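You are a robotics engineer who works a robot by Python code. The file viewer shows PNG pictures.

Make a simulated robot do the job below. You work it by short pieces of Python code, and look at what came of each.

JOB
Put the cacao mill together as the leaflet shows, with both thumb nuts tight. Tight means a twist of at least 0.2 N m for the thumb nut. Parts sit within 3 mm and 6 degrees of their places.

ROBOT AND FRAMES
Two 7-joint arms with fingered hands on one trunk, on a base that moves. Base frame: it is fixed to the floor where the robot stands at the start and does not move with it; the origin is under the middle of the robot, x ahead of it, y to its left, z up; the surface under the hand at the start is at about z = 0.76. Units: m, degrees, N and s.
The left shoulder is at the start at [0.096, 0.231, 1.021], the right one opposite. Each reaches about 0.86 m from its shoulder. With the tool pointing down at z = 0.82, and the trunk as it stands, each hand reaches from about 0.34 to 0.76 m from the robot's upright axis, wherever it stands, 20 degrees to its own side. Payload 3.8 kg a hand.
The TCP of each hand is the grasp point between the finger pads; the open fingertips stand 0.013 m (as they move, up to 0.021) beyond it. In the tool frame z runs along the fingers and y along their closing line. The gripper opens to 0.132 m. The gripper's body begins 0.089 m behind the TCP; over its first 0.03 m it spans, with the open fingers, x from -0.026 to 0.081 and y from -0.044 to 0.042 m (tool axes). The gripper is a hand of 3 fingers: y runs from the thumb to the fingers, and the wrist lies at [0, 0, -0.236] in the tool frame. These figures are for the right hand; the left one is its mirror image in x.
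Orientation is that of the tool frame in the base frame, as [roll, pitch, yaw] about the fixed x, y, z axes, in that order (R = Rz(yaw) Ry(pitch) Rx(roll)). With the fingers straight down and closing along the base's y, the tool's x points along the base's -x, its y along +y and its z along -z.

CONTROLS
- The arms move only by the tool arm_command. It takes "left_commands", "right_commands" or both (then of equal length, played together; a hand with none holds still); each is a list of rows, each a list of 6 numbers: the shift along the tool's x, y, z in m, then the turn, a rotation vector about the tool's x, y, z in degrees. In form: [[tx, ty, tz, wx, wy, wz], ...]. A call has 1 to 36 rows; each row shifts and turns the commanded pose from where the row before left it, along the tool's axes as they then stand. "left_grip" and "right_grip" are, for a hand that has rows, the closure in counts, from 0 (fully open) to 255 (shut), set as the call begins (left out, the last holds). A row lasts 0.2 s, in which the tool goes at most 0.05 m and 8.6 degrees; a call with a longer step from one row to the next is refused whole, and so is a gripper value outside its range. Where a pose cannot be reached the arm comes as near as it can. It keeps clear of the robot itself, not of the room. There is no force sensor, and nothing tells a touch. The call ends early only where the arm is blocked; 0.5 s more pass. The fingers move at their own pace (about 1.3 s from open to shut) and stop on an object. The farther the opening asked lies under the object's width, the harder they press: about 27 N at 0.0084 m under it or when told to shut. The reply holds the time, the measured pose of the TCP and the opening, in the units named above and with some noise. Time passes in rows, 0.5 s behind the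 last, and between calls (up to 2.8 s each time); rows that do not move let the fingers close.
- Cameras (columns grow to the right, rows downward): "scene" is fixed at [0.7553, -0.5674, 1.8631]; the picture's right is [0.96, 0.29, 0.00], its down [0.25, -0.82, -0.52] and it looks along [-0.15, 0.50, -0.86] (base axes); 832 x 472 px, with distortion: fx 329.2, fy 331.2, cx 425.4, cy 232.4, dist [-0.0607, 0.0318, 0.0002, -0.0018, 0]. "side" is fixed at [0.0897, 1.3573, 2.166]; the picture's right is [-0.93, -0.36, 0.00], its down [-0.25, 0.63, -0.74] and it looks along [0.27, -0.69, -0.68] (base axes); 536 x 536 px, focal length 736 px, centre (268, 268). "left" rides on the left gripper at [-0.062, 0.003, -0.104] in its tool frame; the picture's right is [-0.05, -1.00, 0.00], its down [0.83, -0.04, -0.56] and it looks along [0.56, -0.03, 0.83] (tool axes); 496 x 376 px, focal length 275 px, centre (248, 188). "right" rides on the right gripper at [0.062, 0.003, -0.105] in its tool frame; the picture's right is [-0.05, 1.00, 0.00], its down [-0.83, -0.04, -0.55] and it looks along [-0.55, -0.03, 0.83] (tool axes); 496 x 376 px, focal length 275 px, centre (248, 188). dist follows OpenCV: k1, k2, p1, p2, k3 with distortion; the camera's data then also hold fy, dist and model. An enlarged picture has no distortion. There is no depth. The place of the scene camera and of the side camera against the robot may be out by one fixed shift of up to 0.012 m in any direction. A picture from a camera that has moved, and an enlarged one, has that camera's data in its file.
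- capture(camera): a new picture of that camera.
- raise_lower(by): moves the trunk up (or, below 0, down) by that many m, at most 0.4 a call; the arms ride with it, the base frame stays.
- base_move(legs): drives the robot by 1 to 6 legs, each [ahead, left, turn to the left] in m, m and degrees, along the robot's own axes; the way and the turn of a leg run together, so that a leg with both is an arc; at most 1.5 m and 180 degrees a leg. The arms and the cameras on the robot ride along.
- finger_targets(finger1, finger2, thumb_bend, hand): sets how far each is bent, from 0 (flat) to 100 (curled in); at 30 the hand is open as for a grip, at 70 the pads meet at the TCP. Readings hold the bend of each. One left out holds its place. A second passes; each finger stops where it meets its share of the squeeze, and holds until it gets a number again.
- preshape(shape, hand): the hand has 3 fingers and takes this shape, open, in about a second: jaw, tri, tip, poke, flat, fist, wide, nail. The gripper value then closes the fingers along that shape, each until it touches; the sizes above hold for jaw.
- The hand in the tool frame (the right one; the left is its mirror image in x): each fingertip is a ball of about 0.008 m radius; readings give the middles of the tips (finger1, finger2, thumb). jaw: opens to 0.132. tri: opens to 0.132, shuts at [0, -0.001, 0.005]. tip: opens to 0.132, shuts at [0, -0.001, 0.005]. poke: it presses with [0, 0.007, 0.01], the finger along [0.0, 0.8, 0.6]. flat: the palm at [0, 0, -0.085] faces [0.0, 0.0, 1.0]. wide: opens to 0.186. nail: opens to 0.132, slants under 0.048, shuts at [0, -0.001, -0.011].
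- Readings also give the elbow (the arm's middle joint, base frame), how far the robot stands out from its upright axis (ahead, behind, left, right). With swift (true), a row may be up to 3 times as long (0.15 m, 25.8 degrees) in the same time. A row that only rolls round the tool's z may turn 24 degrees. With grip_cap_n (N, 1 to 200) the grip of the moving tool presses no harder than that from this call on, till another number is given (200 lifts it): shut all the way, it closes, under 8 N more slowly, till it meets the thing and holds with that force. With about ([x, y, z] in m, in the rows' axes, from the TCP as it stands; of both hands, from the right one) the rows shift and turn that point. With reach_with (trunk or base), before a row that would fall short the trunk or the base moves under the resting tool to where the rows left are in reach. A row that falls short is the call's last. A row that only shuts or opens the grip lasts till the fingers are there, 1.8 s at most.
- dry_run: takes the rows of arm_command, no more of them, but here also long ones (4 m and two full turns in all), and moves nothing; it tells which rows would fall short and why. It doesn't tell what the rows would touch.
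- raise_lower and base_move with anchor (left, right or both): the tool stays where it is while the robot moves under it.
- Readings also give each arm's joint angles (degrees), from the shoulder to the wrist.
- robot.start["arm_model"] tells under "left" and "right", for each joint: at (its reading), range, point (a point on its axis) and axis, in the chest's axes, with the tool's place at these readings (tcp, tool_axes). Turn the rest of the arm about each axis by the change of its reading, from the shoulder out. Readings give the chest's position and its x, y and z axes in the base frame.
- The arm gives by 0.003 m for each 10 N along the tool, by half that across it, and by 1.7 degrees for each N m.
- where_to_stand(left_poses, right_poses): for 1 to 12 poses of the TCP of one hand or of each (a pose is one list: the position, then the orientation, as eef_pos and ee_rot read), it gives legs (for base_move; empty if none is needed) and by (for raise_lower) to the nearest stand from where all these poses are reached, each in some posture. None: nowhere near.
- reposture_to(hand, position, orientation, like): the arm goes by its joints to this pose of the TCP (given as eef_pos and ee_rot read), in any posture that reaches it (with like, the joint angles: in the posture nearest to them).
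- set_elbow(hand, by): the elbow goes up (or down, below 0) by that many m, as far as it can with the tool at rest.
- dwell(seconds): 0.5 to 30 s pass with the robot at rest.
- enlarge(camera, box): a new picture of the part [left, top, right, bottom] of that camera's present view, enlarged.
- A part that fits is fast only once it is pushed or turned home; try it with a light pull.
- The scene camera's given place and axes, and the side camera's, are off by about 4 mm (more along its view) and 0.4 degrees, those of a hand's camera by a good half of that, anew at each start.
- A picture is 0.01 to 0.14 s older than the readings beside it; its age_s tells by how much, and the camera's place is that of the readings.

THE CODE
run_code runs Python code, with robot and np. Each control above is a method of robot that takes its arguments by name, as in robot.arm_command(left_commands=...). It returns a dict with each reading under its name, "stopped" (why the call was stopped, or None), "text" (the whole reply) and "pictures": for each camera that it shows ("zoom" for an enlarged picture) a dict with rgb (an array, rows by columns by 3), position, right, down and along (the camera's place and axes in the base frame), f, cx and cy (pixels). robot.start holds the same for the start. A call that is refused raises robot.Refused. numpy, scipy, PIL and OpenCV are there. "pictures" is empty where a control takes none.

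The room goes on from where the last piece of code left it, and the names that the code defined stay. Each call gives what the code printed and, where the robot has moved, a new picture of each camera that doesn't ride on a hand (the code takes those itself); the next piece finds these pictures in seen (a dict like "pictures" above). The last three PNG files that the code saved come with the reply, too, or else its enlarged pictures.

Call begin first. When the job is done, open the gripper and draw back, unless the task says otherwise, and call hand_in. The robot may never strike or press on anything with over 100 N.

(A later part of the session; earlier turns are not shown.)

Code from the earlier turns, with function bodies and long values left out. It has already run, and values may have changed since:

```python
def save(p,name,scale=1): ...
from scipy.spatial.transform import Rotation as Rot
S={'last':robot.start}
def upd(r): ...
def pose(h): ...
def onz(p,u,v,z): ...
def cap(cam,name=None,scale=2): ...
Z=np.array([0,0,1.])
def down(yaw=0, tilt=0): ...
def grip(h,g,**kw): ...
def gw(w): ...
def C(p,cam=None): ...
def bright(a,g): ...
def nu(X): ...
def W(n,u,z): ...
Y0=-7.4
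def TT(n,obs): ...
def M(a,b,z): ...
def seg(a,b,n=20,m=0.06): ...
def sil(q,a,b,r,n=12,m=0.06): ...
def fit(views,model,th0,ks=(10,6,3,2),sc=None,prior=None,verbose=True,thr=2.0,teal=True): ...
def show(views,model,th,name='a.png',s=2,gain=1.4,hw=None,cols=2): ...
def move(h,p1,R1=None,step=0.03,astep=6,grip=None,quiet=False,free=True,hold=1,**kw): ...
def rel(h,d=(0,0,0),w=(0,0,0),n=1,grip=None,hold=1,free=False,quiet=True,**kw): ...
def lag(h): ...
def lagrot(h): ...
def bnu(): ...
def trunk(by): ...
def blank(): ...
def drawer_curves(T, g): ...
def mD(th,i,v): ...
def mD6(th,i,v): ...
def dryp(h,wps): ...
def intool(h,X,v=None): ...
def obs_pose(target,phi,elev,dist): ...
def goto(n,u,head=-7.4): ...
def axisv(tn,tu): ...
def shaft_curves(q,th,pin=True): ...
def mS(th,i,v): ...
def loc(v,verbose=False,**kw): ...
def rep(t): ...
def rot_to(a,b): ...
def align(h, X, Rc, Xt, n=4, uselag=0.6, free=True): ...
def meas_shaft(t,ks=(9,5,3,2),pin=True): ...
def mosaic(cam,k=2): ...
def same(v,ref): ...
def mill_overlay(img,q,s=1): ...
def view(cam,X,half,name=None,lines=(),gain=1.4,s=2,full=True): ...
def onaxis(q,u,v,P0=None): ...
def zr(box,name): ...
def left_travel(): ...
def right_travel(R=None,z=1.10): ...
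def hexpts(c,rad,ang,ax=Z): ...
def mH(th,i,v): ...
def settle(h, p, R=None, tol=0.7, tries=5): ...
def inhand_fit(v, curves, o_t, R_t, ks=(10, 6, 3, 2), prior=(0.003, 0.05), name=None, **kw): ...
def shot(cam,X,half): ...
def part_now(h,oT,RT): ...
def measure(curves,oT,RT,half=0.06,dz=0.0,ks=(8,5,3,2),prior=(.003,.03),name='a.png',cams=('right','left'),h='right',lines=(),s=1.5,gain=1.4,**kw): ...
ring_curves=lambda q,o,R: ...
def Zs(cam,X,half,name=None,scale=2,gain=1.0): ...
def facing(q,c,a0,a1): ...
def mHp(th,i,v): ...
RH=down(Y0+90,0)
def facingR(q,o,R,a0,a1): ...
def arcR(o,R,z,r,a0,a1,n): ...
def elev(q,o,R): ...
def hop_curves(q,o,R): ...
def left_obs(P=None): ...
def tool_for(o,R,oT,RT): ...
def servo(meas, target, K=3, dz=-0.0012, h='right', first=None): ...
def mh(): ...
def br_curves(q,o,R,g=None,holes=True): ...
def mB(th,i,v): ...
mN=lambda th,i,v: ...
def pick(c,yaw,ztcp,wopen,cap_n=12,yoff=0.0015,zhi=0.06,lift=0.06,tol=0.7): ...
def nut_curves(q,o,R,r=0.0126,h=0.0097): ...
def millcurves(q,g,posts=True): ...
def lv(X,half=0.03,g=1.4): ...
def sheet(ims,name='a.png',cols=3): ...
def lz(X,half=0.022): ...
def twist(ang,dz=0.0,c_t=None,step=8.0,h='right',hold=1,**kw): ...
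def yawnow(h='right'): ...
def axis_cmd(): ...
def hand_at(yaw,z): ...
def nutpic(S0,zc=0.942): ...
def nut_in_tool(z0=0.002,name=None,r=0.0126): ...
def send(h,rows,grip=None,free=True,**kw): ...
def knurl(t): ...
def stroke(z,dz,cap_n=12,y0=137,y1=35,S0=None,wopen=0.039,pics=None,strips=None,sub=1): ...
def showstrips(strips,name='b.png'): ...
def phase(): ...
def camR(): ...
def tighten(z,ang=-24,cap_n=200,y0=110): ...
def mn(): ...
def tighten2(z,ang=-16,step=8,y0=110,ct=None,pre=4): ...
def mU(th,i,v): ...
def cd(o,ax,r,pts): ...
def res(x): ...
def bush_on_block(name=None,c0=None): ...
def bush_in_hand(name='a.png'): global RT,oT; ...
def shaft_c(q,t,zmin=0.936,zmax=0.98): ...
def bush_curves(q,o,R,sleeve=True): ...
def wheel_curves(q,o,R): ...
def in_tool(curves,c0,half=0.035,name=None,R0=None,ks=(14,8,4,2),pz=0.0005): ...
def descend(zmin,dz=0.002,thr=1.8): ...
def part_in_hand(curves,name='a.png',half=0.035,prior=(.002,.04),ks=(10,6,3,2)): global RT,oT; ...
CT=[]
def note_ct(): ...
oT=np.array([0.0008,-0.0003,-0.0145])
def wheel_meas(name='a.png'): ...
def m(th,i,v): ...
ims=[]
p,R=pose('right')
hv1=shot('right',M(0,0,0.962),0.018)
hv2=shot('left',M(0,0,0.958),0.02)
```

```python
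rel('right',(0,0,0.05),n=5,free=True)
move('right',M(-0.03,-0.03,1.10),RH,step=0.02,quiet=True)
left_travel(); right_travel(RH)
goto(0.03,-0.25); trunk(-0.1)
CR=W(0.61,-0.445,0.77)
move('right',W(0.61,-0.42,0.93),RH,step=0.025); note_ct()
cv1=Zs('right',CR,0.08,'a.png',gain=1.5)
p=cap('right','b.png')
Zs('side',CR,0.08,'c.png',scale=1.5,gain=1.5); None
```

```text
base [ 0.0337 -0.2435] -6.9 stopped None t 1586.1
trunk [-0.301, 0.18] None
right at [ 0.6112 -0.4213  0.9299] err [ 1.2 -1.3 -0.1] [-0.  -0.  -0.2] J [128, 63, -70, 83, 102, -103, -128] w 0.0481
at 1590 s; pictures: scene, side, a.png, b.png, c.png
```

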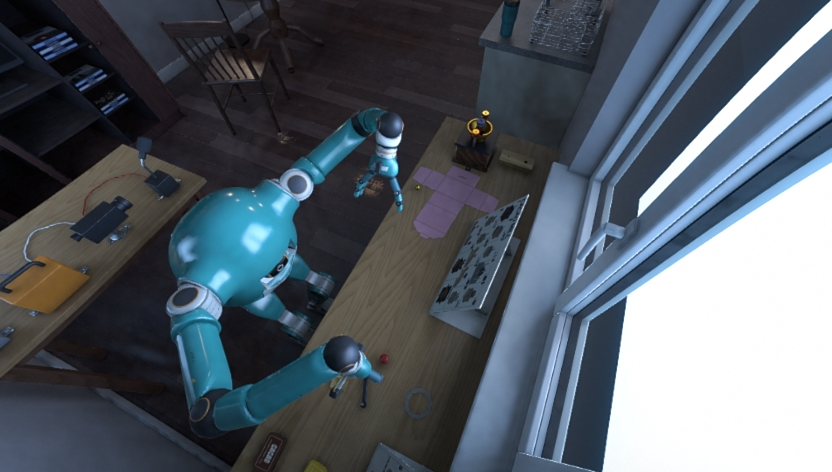

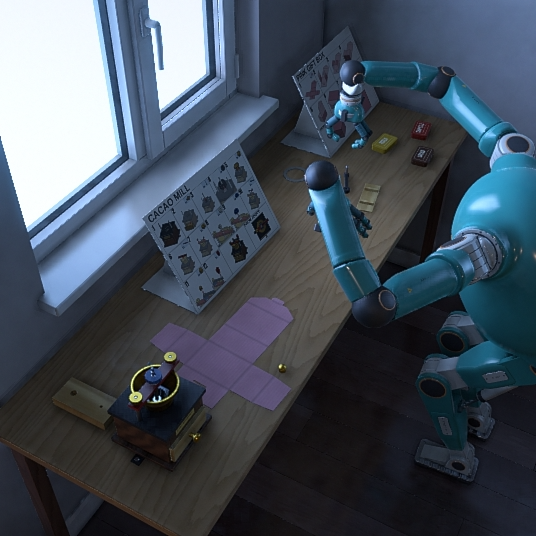

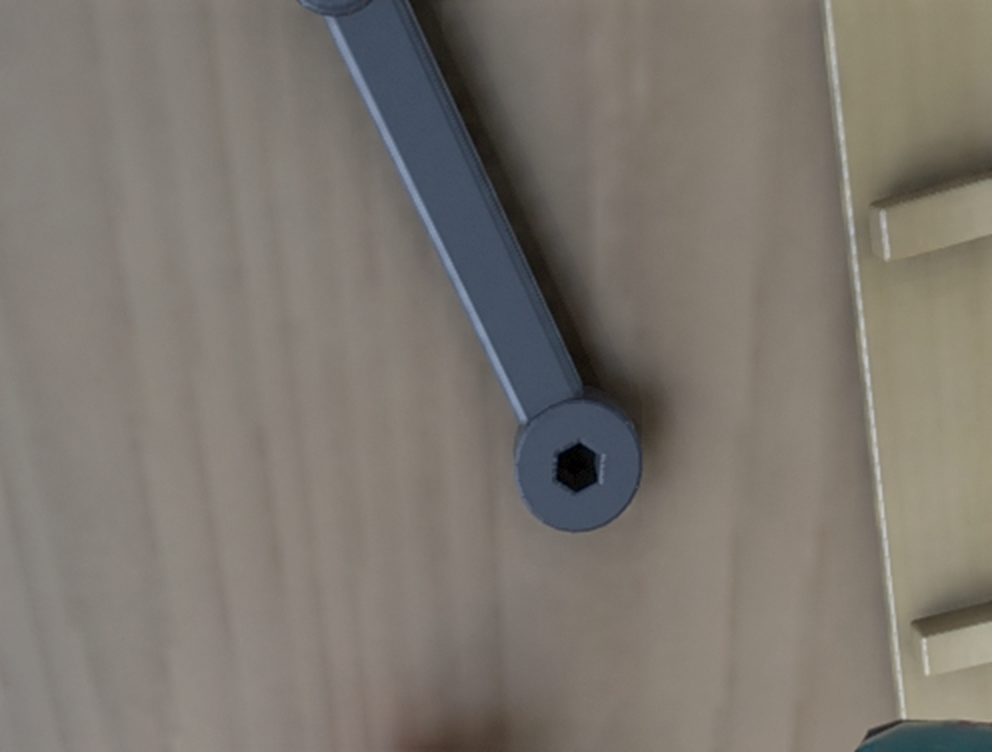

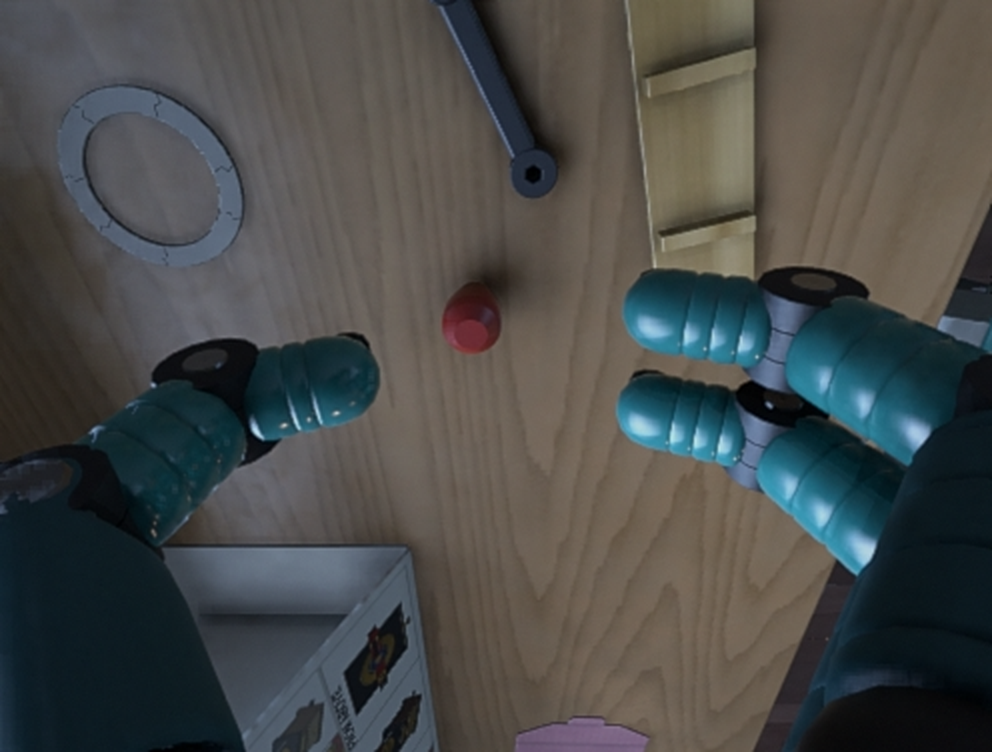

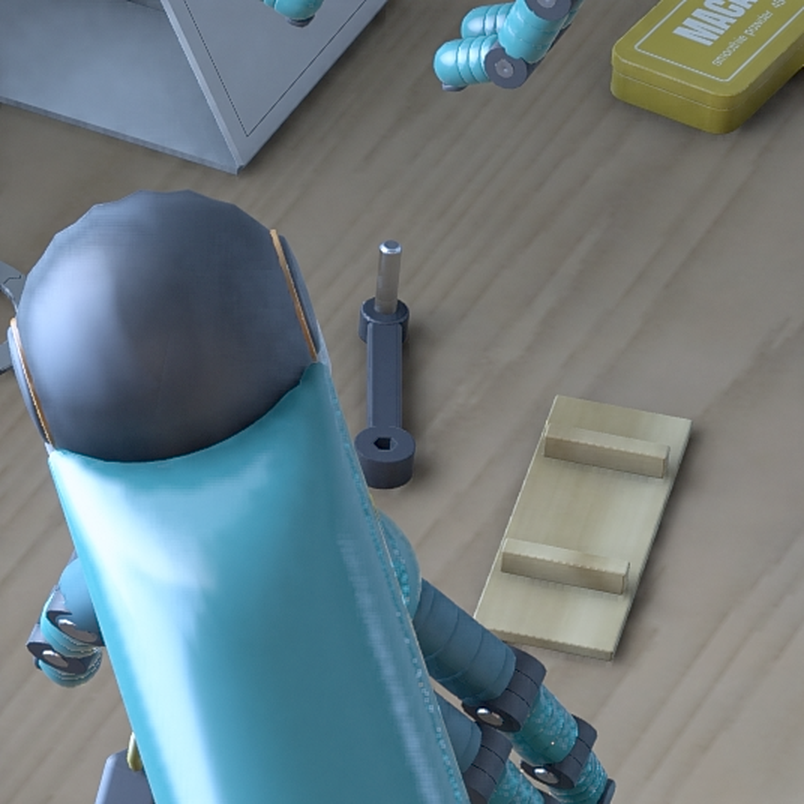

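```python
q=C(cv1); zt=0.7725
hub=onz(q,578/2,466/2,zt); print('hub',nu(hub)); 
a1=onz(q,370/2,10/2,zt); print('arm',nu(a1),np.degrees(np.arctan2(*nu(a1-hub)[[1,0]])))
for pt in [(822,0),(903,718),(880,200),(920,625)]: print(nu(onz(q,pt[0]/2,pt[1]/2,0.765)))
print(S['last']["right joints allow a turn about the tool's z of"])
Rk=down(Y0-66,0); G=hub+W(np.cos(np.radians(-66)),np.sin(np.radians(-66)),0)*0.036
dryp('right',[(W(*nu(G)[:2],0.90),down(Y0+10,0)),(W(*nu(G)[:2],0.88),Rk),(W(*nu(G)[:2],0.757),Rk)])
```

```text
hub [ 0.5974 -0.4176  0.7725]
arm [ 0.6263 -0.4835  0.7725] -66.36609180717701
[ 0.5593 -0.4808  0.765 ]
[ 0.536  -0.3655  0.765 ]
[ 0.5483 -0.4538  0.765 ]
[ 0.5346 -0.3837  0.765 ]
[300.0, -40.0]
5 every row is in reach
at 1590 s; pictures: scene, side
```

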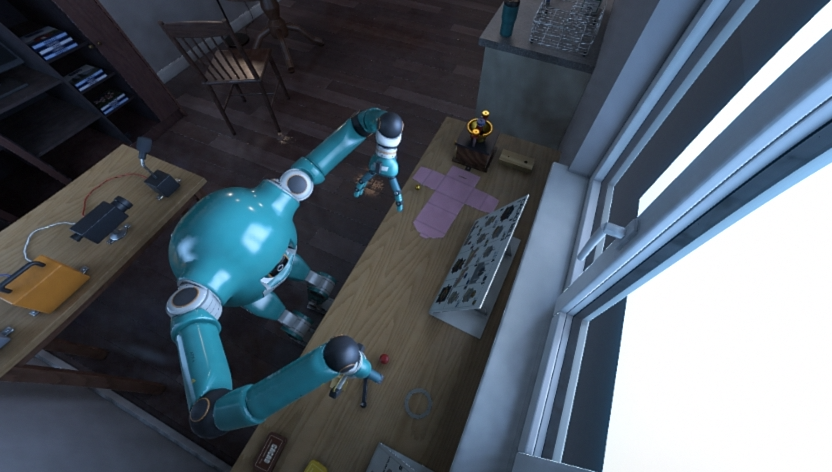

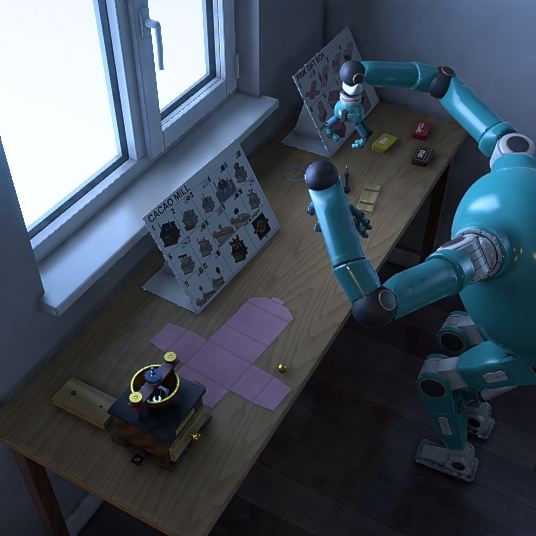

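```python
grip('right',gw(0.026))
move('right',W(*nu(G)[:2],0.91),down(Y0+10,0),astep=8,quiet=True)
move('right',W(*nu(G)[:2],0.88),Rk,astep=8); note_ct()
cv2_=Zs('right',G,0.085,'a.png',gain=1.6)
move('right',W(*nu(G)[:2],0.80),Rk,step=0.015); note_ct()
cv3=Zs('right',hub,0.02,'b.png',gain=1.8)
cv4=cap('right'); cv4['cam']='right'; save(bright(cv4['rgb'],1.5),'c.png',2)
```

```text
right at [ 0.6118 -0.4493  0.8806] err [-0.3  1.2  0.6] [-0.1  0.3  0.1] J [128, 68, -81, 88, 104, -93, 24] w 0.0262
right at [ 0.6113 -0.45    0.7995] err [-0.8  0.4 -0.5] [-0.1  0.3  0.5] J [121, 68, -84, 91, 99, -84, 25] w 0.0262
at 1598 s; pictures: scene, side, a.png, b.png, c.png
```

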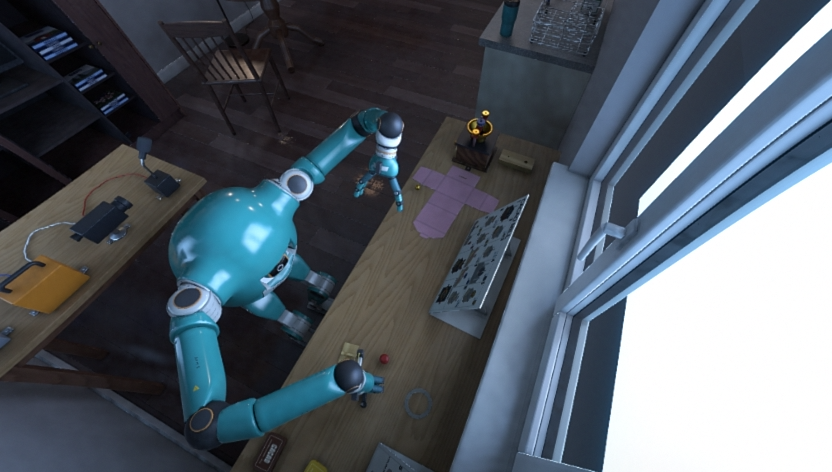

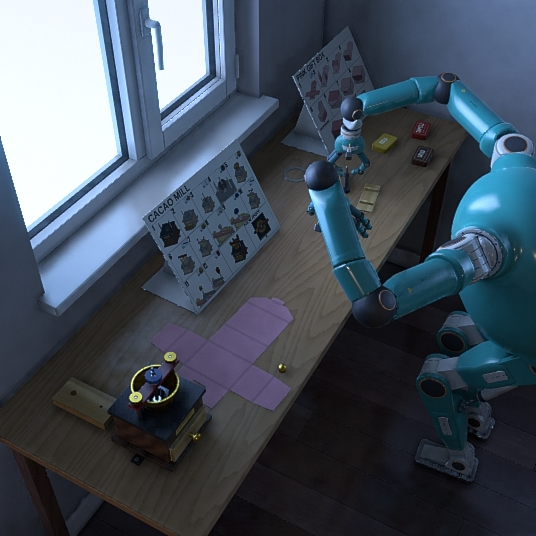

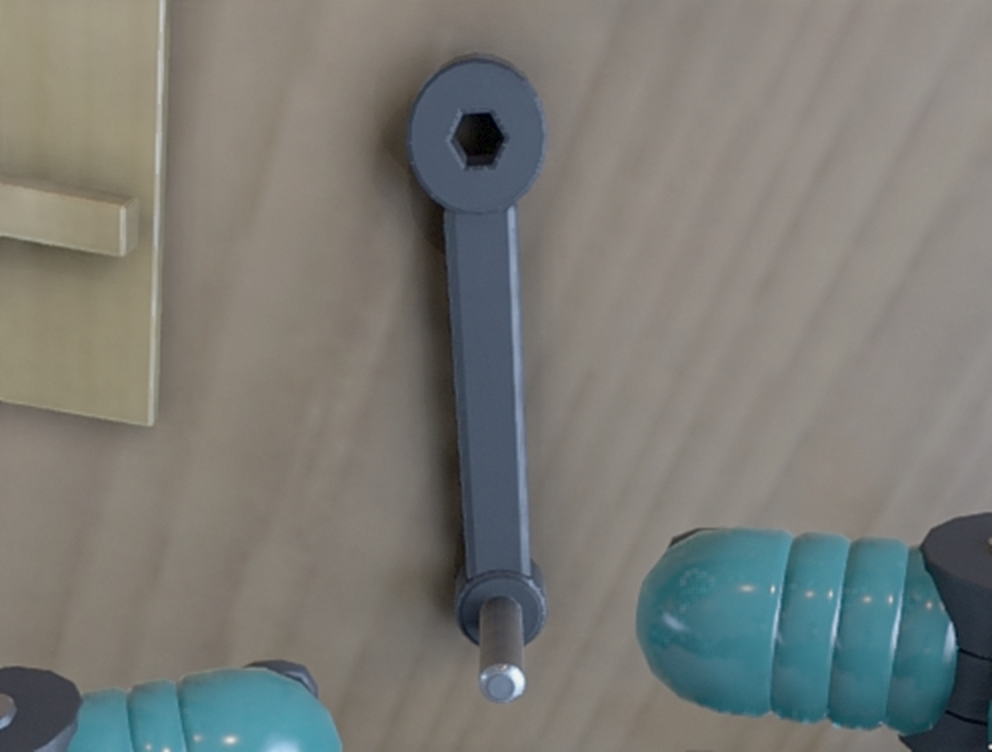

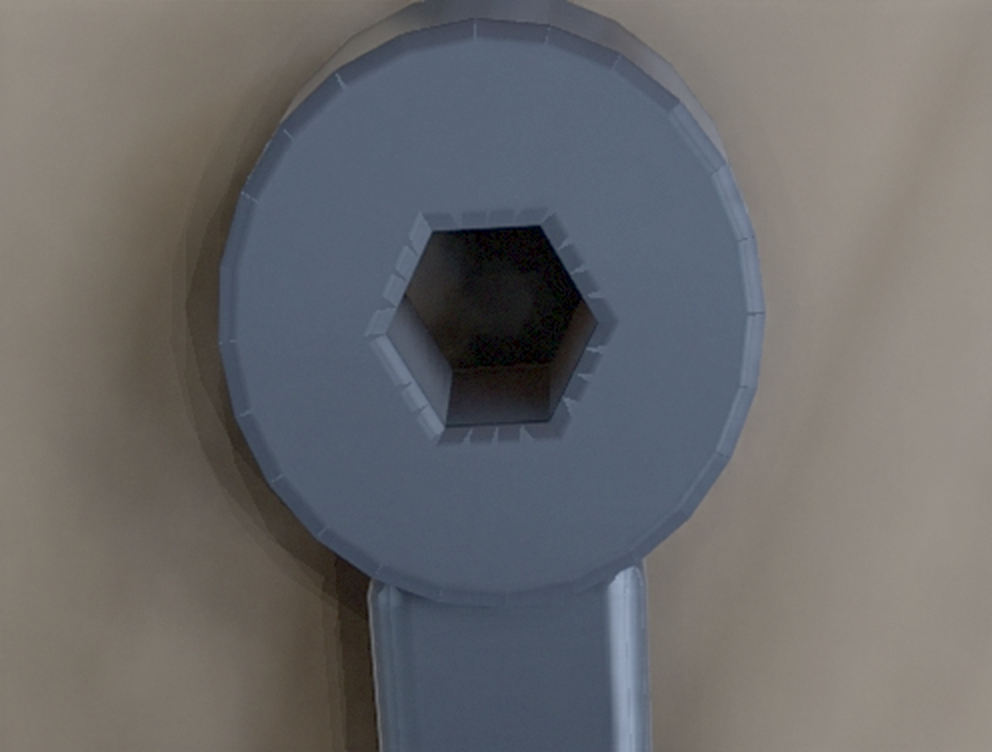

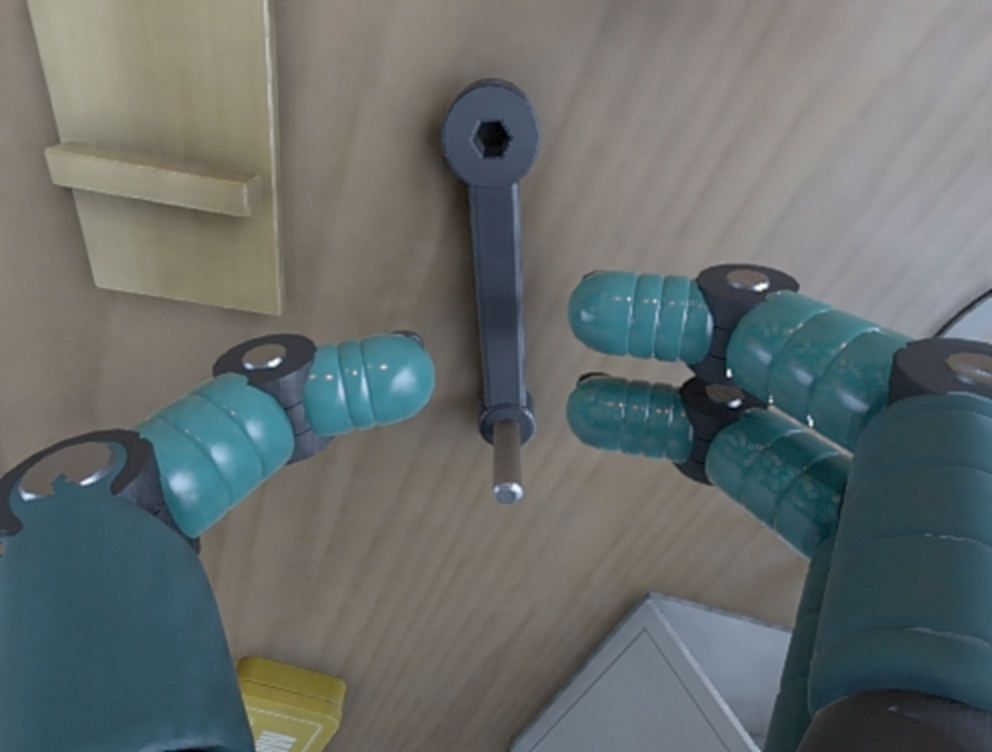

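```python
q1,q2,q3,q4=C(cv1),C(cv2_),C(cv3),C(cv4)
hub=TT('hub',[(q1,578,466,2),(q2,478,138,2),(q3,492,324,2),(q4,491,137,2)])
boss=TT('boss',[(q2,501,607,2),(q4,507,425,2)])
ptip=TT('pin tip',[(q2,502,684,2),(q4,508,493,2)])
rib=TT('rib',[(q2,121,255,2),(q4,247,215,2)])
cor=TT('corner',[(q2,150,425,2),(q4,280,314,2)])
for zt in (0.7715,0.7735,0.7755):
    h=onz(q3,492/2,324/2,zt); print(zt,nu(h),'hub r',np.linalg.norm(onz(q3,764/2,314/2,zt)-onz(q3,219/2,340/2,zt))/2,'AC',np.linalg.norm(onz(q3,597/2,321/2,zt-.0007)-onz(q3,388/2,334/2,zt-.0007)),'AF',np.linalg.norm(onz(q3,486/2,228/2,zt-.0007)-onz(q3,499/2,423/2,zt-.0007)),'arm w',np.linalg.norm(onz(q3,377/2,700/2,zt-.003)-onz(q3,651/2,690/2,zt-.003)))
    b=onz(q4,507/2,425/2,zt); h4=onz(q4,491/2,137/2,zt); print('  len',np.linalg.norm(b-h4),np.degrees(np.arctan2(*nu(b-h4)[[1,0]])))
    b=onz(q2,501/2,607/2,zt); h4=onz(q2,478/2,138/2,zt); print('  len',np.linalg.norm(b-h4),np.degrees(np.arctan2(*nu(b-h4)[[1,0]])))
```

```text
hub [ 0.5967 -0.4168  0.7684] [0.59 1.28 0.33 0.57]
boss [ 0.6304 -0.4927  0.7679] [0.78 0.78]
pin tip [ 0.6311 -0.4938  0.7955] [0.8 0.8]
rib [ 0.5461 -0.4567  0.7643] [0.1 0.1]
corner [ 0.556  -0.4877  0.7553] [0.18 0.18]
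0.7715 [ 0.5967 -0.416   0.7715] hub r 0.010948245368091082 AC 0.008449278522642078 AF 0.007357971012261921 arm w 0.012007514006695667
  len 0.08122035150892137 -65.6217511322161
  len 0.08083302093317975 -65.82058343149268
0.7735 [ 0.5966 -0.4156  0.7735] hub r 0.010780274782235826 AC 0.008320340052466185 AF 0.007245686215000569 arm w 0.011827436067209275
  len 0.07997424954758932 -65.62175113221606
  len 0.0800666946549614 -65.82058343149261
0.7755 [ 0.5966 -0.4153  0.7755] hub r 0.010612304196380614 AC 0.008191401582290396 AF 0.007133401417739304 arm w 0.011647358127722943
  len 0.07872814758625725 -65.62175113221608
  len 0.07930036837674298 -65.82058343149272
at 1598 s; pictures: none, as the robot has not moved
```

```python
def az(a): return W(np.cos(np.radians(a)),np.sin(np.radians(a)),0)
def hexring(o,R,z,af,m=0.2,n=5,ks=range(6),ph=30):
    rr=af/np.sqrt(3); V=[o+R[:,2]*z+rr*(np.cos(np.radians(ph+60*k))*R[:,0]+np.sin(np.radians(ph+60*k))*R[:,1]) for k in range(7)]
    return [seg(V[k],V[k+1],n,m) for k in ks]
CL=0.081
def crank_curves(q,o,R):
    # o: hub's top centre; x along the arm to the pin; z up
    cs=hexring(o,R,-0.0007,0.00735,ks=(1,2,3))+[arcR(o,R,-0.0007,0.011,50,115,12),arcR(o,R,-0.0007,0.011,245,310,12)]
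    return cs
hub=W(0.5967,-0.4166,0.7725); ang=-65.7
Rk=down(Y0+ang,0); G=hub+az(ang)*0.036
P=G+Rk[:,1]*0.0007; P[2]=0.778
move('right',P,Rk,step=0.008)
Rc0=np.column_stack([az(ang),az(ang+90),Z])
c=in_tool(crank_curves,hub,half=0.025,name='a.png',R0=Rc0,ks=(20,10,5,2))
v=cap('right'); save(bright(v['rgb'],1.5),'b.png',2)
```

```text
right at [ 0.6111 -0.4503  0.7785] err [-1.1 -1.2  0.5] [-0.1  0.3  0.2] J [119, 67, -85, 91, 98, -82, 26] w 0.0262
fit: n [39] med px [0.16]
part [ 0.5972 -0.4167  0.7717] in tool [36.4  1.3  6.8]
at 1599 s; pictures: scene, side, a.png, b.png
```

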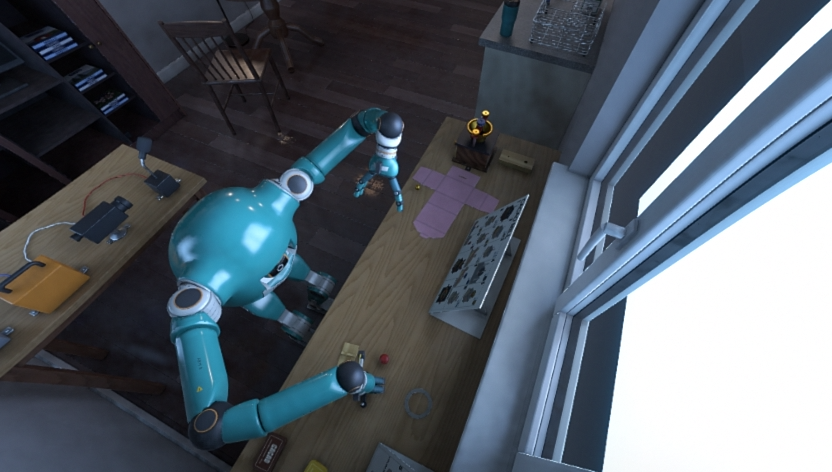

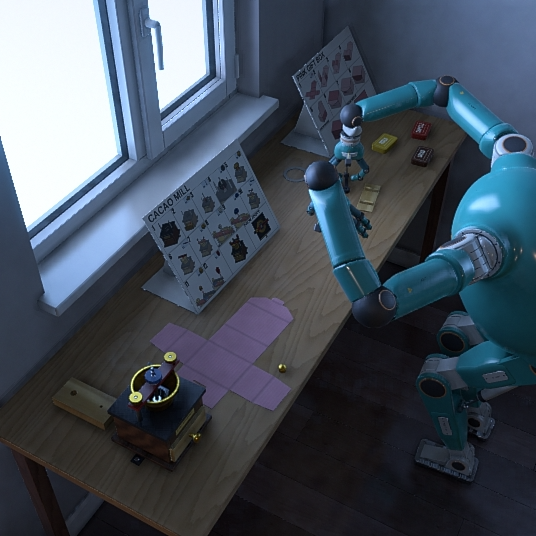

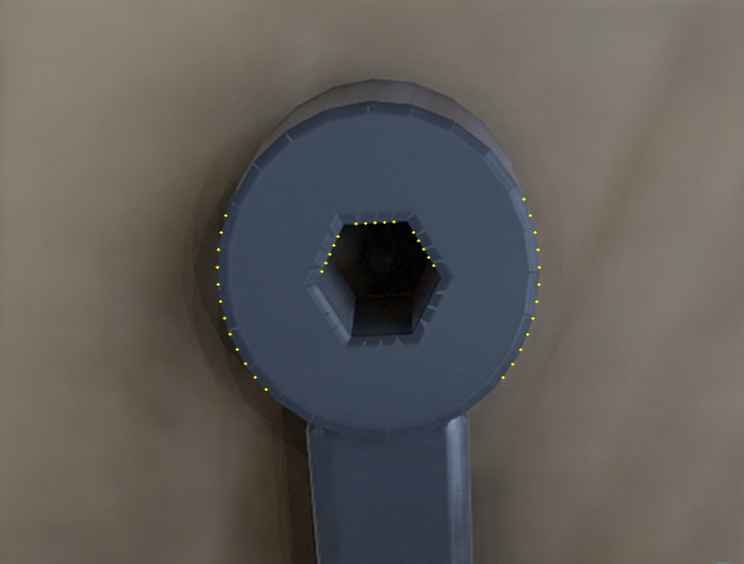

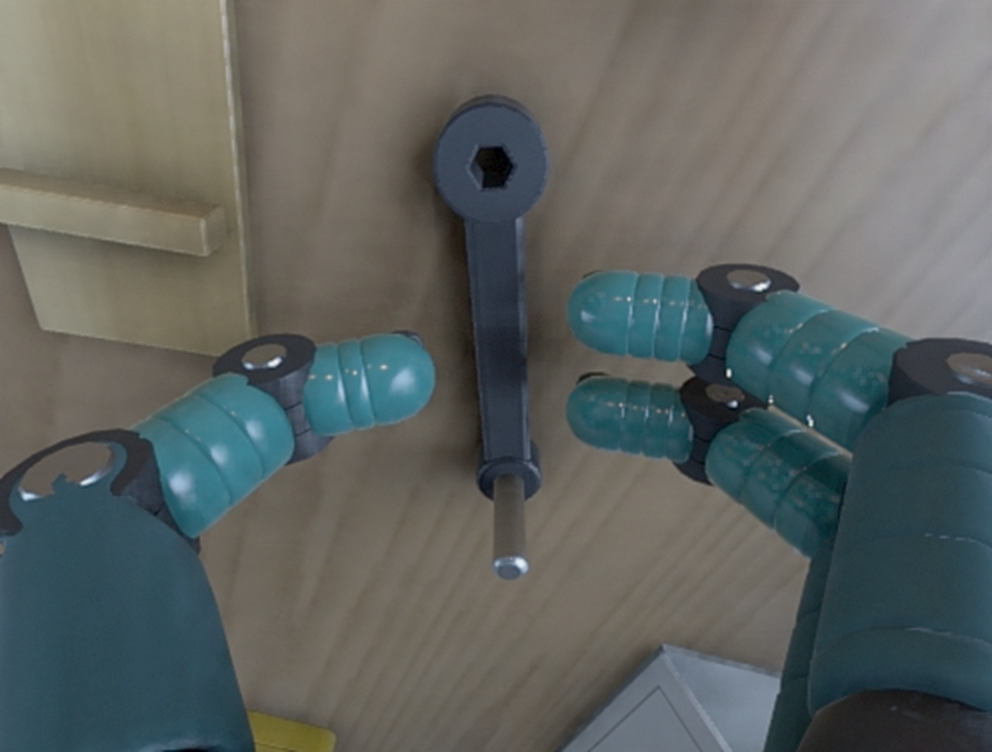

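```python
P=P+Rk[:,1]*0.0006; P[2]=0.763
move('right',P,Rk,step=0.006)
descend(0.754)
def rpic(g=1.5): return bright(cap('right')['rgb'],g)
ims=[rpic()]
r=grip('right',255,grip_cap_n=5); r=rel('right',hold=3,quiet=False); print(r['right_fingertips'],r['right_bend'])
r=grip('right',255,grip_cap_n=9); r=rel('right',hold=2,quiet=False); print(r['right_fingertips'],r['right_bend'])
ims.append(rpic())
r=rel('right',(0,0,0.008),n=2,hold=2,free=True,quiet=False); print(r['right_fingertips'])
ims.append(rpic()); sheet(ims)
Zs('side',G,0.06,'c.png',scale=1.5,gain=1.5); None
```

```text
right at [ 0.6121 -0.4491  0.7623] err [-0.6 -0.2 -0.7] [ 0.1 -0.3  0.3] J [117, 67, -85, 91, 97, -80, 26] w 0.0262
right at [ 0.6129 -0.4482  0.7606] lag [ 0.3  0.7 -0.2] w 0.0262
right at [ 0.6136 -0.4493  0.7587] lag [ 1.  -0.4 -0.1] w 0.0262
right at [ 0.6126 -0.448   0.7573] lag [-0.   0.9  0.5] w 0.0262
right at [ 0.6113 -0.4489  0.7563] lag [-1.3  0.   1.5] w 0.0263
right at [ 0.6114 -0.4488  0.7561] lag [-1.2  0.1  3.3] w 0.0264
right at [ 0.6126 -0.4477  0.756 ] lag [-0.1  1.2  3.2] w 0.0094
[[0.0119, 0.0115, -0.0107], [-0.0118, 0.011, -0.0109], [0.0002, -0.0157, -0.0129]] [73.0, 73.0, 56.0]
right at [ 0.613  -0.4476  0.7558] lag [0.3 1.4 3. ] w 0.0088
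[[0.0124, 0.0096, -0.0122], [-0.0124, 0.0099, -0.0122], [0.0, -0.014, -0.0125]] [74.0, 74.0, 56.0]
right at [ 0.6136 -0.448   0.7605] lag [ 0.8  0.8 -0.3] w 0.008
[[0.0112, 0.0101, -0.0109], [-0.0128, 0.0103, -0.0108], [0.0, -0.014, -0.0125]]
at 1608 s; pictures: scene, side, a.png, c.png
```

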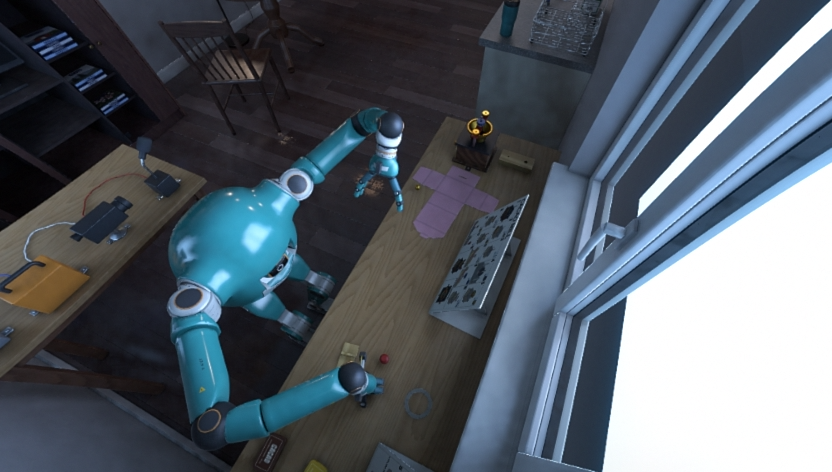

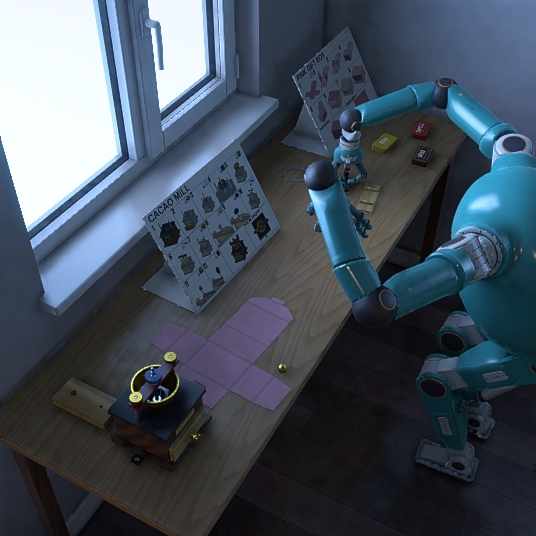

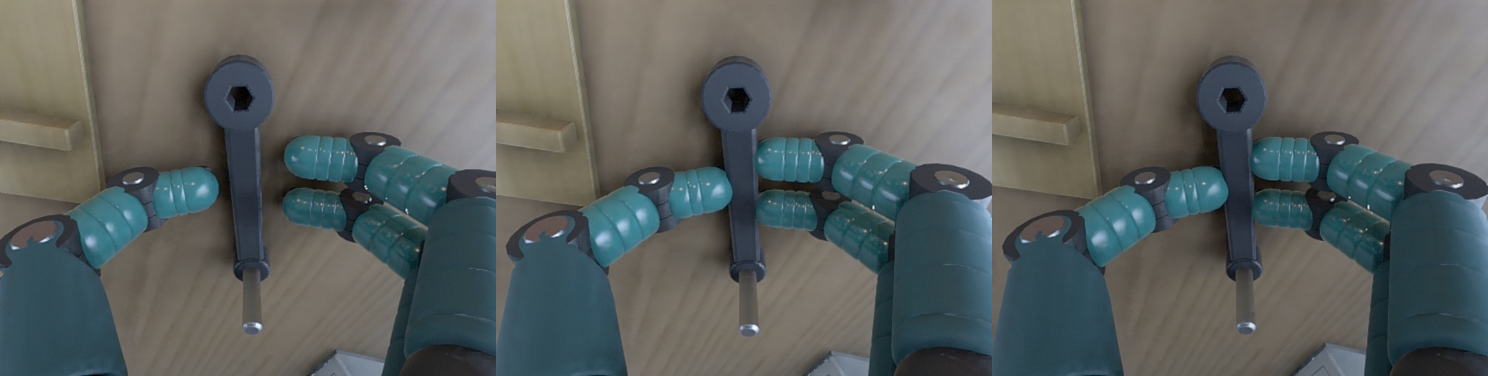

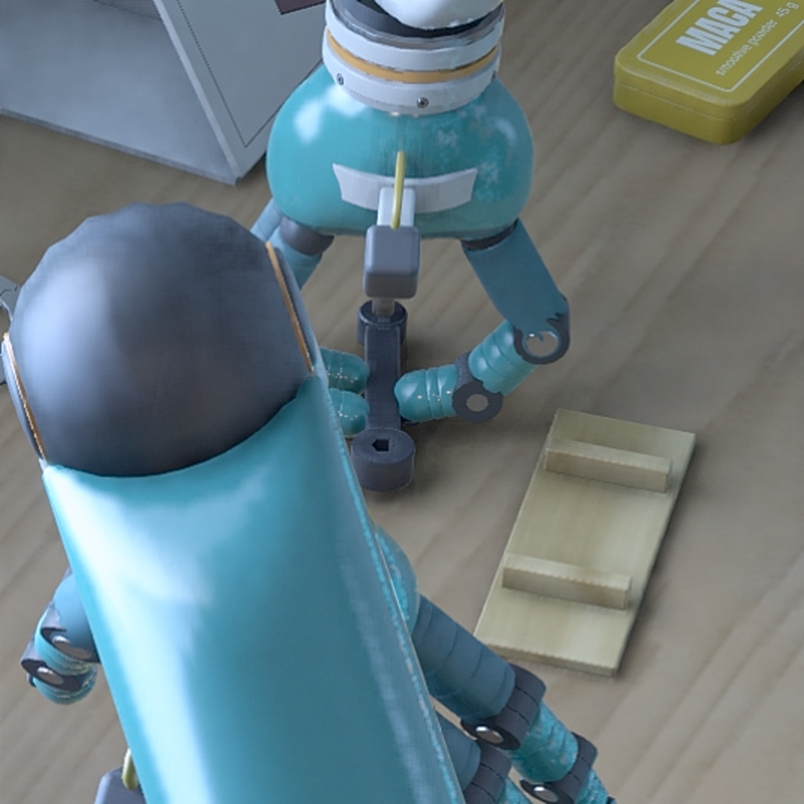

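```python
r=rel('right',(0,0,0.024),n=3,hold=2,free=True,quiet=False); note_ct()
cpos=np.mean([c[0] for c in CT],0); crot=Rot.from_quat([c[1] for c in CT]).mean().as_matrix(); print(cpos,len(CT))
def rigid(v):
    p,R=v['tcp']; A=R@crot; w=dict(v)
    # keep the crop's own pointing relative to the full view
    f=cap('right'); A0=np.column_stack([f['right'],f['down'],f['along']]); Av=np.column_stack([v['right'],v['down'],v['along']])
    A=A@A0.T@Av; w['position']=p+R@cpos; w['right'],w['down'],w['along']=A[:,0],A[:,1],A[:,2]; return w
def rview(X,half): return rigid(Zs('right',X,half))
PINH=0.0275
def crank_full(q,o,R):
    cs=hexring(o,R,-0.0007,0.00735,ks=(1,2,3))+[arcR(o,R,-0.0007,0.011,45,125,14),arcR(o,R,-0.0007,0.011,235,315,14)]
    b=o+R[:,0]*CL
    cs+=sil(q,b+R[:,2]*0.006,b+R[:,2]*0.024,0.00325,10)+[arcR(b,R,PINH-0.001,0.00325,-60,60,8)]
    cs+=[arcR(b,R,-0.0007,0.008,40,100,8),arcR(b,R,-0.0007,0.008,260,320,8)]
    return cs
oT=np.array([0.0362,-0.0015,-0.015]); RT=np.array([[-1.,0,0],[0,1,0],[0,0,-1]])
p,R=pose('right'); v=rview(p+R@np.array([0,0,-0.025]),0.075)
show([v],lambda th,i,v:(C(v),crank_full(C(v),p+R@oT,R@RT)),None,'a.png',s=2,gain=1.7)
```

```text
right at [ 0.6114 -0.4496  0.7858] lag [-1.1 -0.7  0.8] w 0.008
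[ 0.0618  0.0031 -0.1043] 11
at 1609 s; pictures: scene, side, a.png
```

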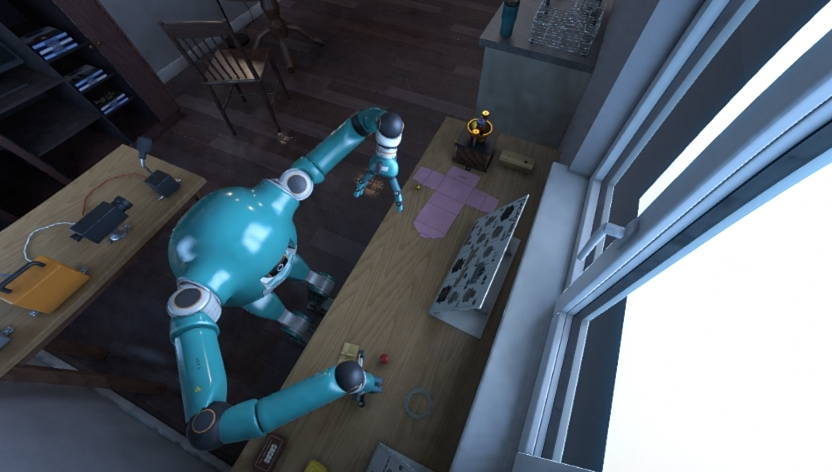

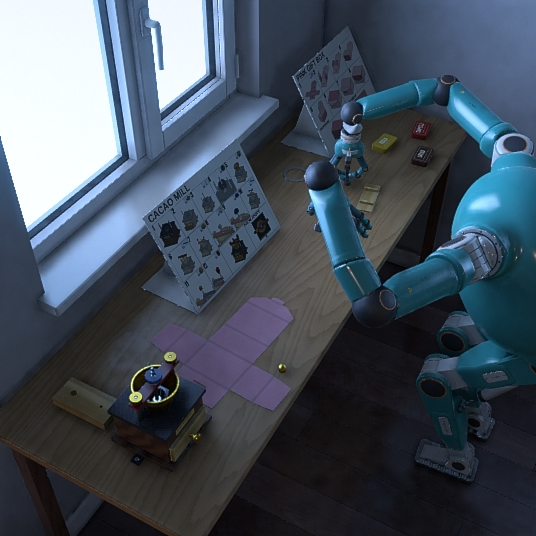

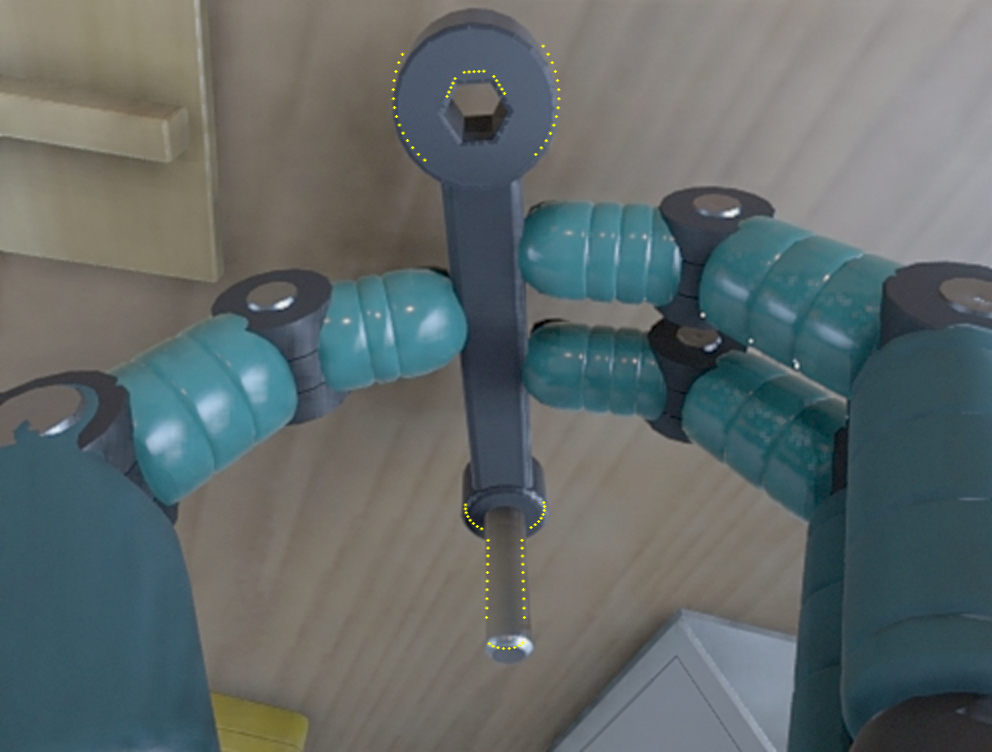

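```python
CP=dict(L=0.081,H=0.0285,rp=0.0035,rb=0.0085,zb=0.0)
def crank_full(q,o,R,P=None):
    P=P or CP
    cs=hexring(o,R,-0.0007,0.00735,ks=(1,2,3))+[arcR(o,R,-0.0007,0.0109,45,115,14),arcR(o,R,-0.0007,0.0109,245,315,14)]
    b=o+R[:,0]*P['L']
    cs+=sil(q,b+R[:,2]*0.010,b+R[:,2]*0.024,P['rp'],10)+[arcR(b,R,P['H']-0.001,P['rp'],-50,50,8)]
    cs+=[arcR(b,R,P['zb']-0.0007,P['rb'],35,80,8),arcR(b,R,P['zb']-0.0007,P['rb'],280,325,8)]
    return cs
def m(th,i,v):
    q=C(v); P=dict(L=0.081+th[0],H=0.0285+th[1],rp=0.0035+th[2],rb=0.0085+th[3],zb=0); a=ang+np.degrees(th[4+i])
    return q,crank_full(q,hub+W(*th[6+3*i:9+3*i]),np.column_stack([az(a),az(a+90),Z]),P)
th=fit([cv2_,cv4],m,np.zeros(12),ks=(6,4,2,1.5),prior=[.003,.004,.001,.001,.02,.02]+[.002,.002,.001]*2); print(th*1000)
show([cv2_,cv4],m,th,'a.png',s=1.5,gain=1.7)
CP=dict(L=0.081+th[0],H=0.0285+th[1],rp=0.0035+th[2],rb=0.0085+th[3],zb=0); print(CP)
oT=np.array([0.035,-0.0015,-0.0145])
def crank_in_hand(name='b.png'):
    global oT,RT
    p,R=pose('right'); v=rview(p+R@np.array([0,0,-0.027]),0.08)
    oT,RT=inhand_fit(v,crank_full,oT,RT,name=name,prior=(.002,.04),ks=(8,5,3,1.5))
    print('z axis in tool',np.round(np.degrees(RT[:2,2]),1),'yaw',round(np.degrees(RT[1,0]),2),'w',S['last']['right_width'])
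crank_in_hand()
```

```text
fit: n [86, 87] med px [0.27, 0.22]
[  5.3156   0.3482   0.4058   0.2215  -2.2862   1.0229  -0.5294  -2.3603
 -10.9587   0.3203  -0.8249  -7.2009]
{'L': np.float64(0.08631558199904692), 'H': np.float64(0.028848160293447077), 'rp': np.float64(0.003905778545169431), 'rb': np.float64(0.008721452302031054), 'zb': 0}
fit: n [87] med px [0.27]
in hand mm [ 34.99  -1.59 -16.5 ] turn [1.11 3.13 0.17]
z axis in tool [-3.1  1.1] yaw -0.2 w 0.008
at 1609 s; pictures: a.png, b.png
```

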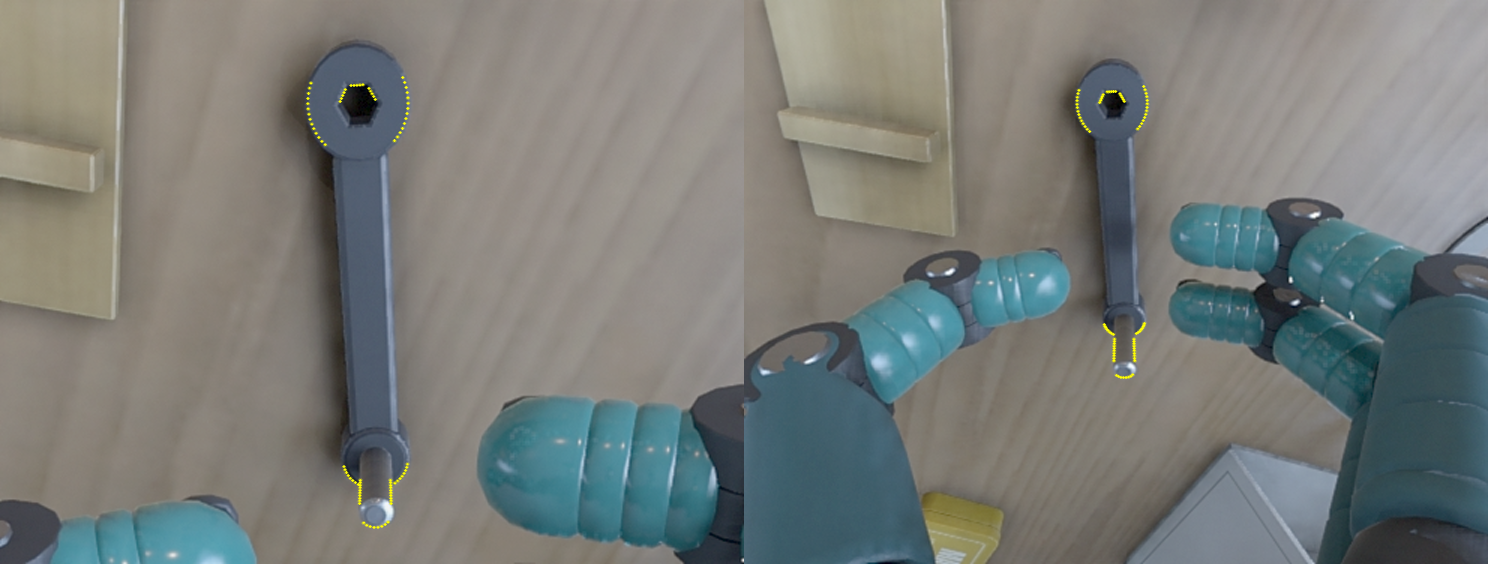

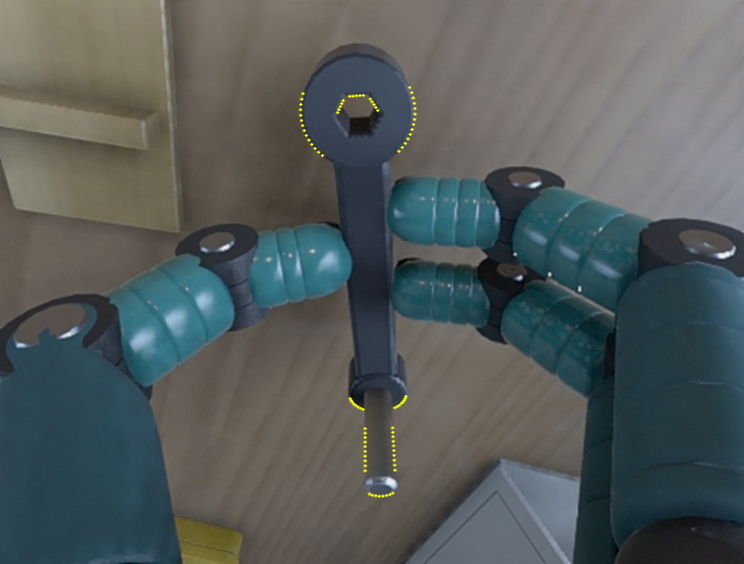

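```python
def crank_full(q,o,R,P=None):
    P=P or CP
    cs=hexring(o,R,-0.0007,P['af'],ks=(1,2,3))+[arcR(o,R,-0.0007,P['rh'],45,115,14),arcR(o,R,-0.0007,P['rh'],245,315,14)]
    b=o+R[:,0]*P['L']
    cs+=sil(q,b+R[:,2]*0.010,b+R[:,2]*0.024,P['rp'],10)+[arcR(b,R,P['H']-0.001,P['rp'],-50,50,8)]
    cs+=[arcR(b,R,P['zb']-0.0007,P['rb'],35,80,8),arcR(b,R,P['zb']-0.0007,P['rb'],280,325,8)]
    return cs
hub=W(0.5967,-0.4166,0.7715)
mk=lambda th: dict(L=0.081+th[0],H=0.0275+th[1],rp=0.0036+th[2],rb=0.0083+th[3],zb=0,af=0.0073+th[12],rh=0.0107+th[13])
def m(th,i,v):
    q=C(v); a=ang+np.degrees(th[4+i])
    return q,crank_full(q,hub+W(*th[6+3*i:9+3*i]),np.column_stack([az(a),az(a+90),Z]),mk(th))
th=fit([cv2_,cv4],m,np.zeros(14),ks=(6,4,2,1.5),prior=[.003,.004,.001,.001,.02,.02]+[.002,.002,.00005]*2+[.001,.001]); print(th*1000)
CP=mk(th); print(CP)
oT=np.array([0.035,-0.0015,-0.0155]); RT=np.array([[-1.,0,0],[0,1,0],[0,0,-1]])
crank_in_hand()
upd(robot.dwell(seconds=4)); crank_in_hand('a.png')
```

```text
fit: n [86, 87] med px [0.2, 0.16]
[ 1.1266  0.0611  0.1357  0.0404 -2.4971  0.767  -0.6406 -1.4744  0.0002
  0.1626  0.0576 -0.0002  0.2256 -0.3051]
{'L': np.float64(0.0821266234952539), 'H': np.float64(0.02756112906796095), 'rp': np.float64(0.003735688350807712), 'rb': np.float64(0.00834042875442187), 'zb': 0, 'af': np.float64(0.0075255765382372395), 'rh': np.float64(0.01039491759758888)}
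fit: n [84] med px [0.22]
in hand mm [ 35.73  -1.46 -19.94] turn [0.98 2.84 0.11]
z axis in tool [-2.8  1. ] yaw -0.13 w 0.008
fit: n [87] med px [0.23]
in hand mm [ 35.75  -1.43 -20.01] turn [ 0.31  0.07 -0.02]
z axis in tool [-2.9  1.3] yaw -0.13 w 0.008
at 1613 s; pictures: scene, side, b.png, a.png
```

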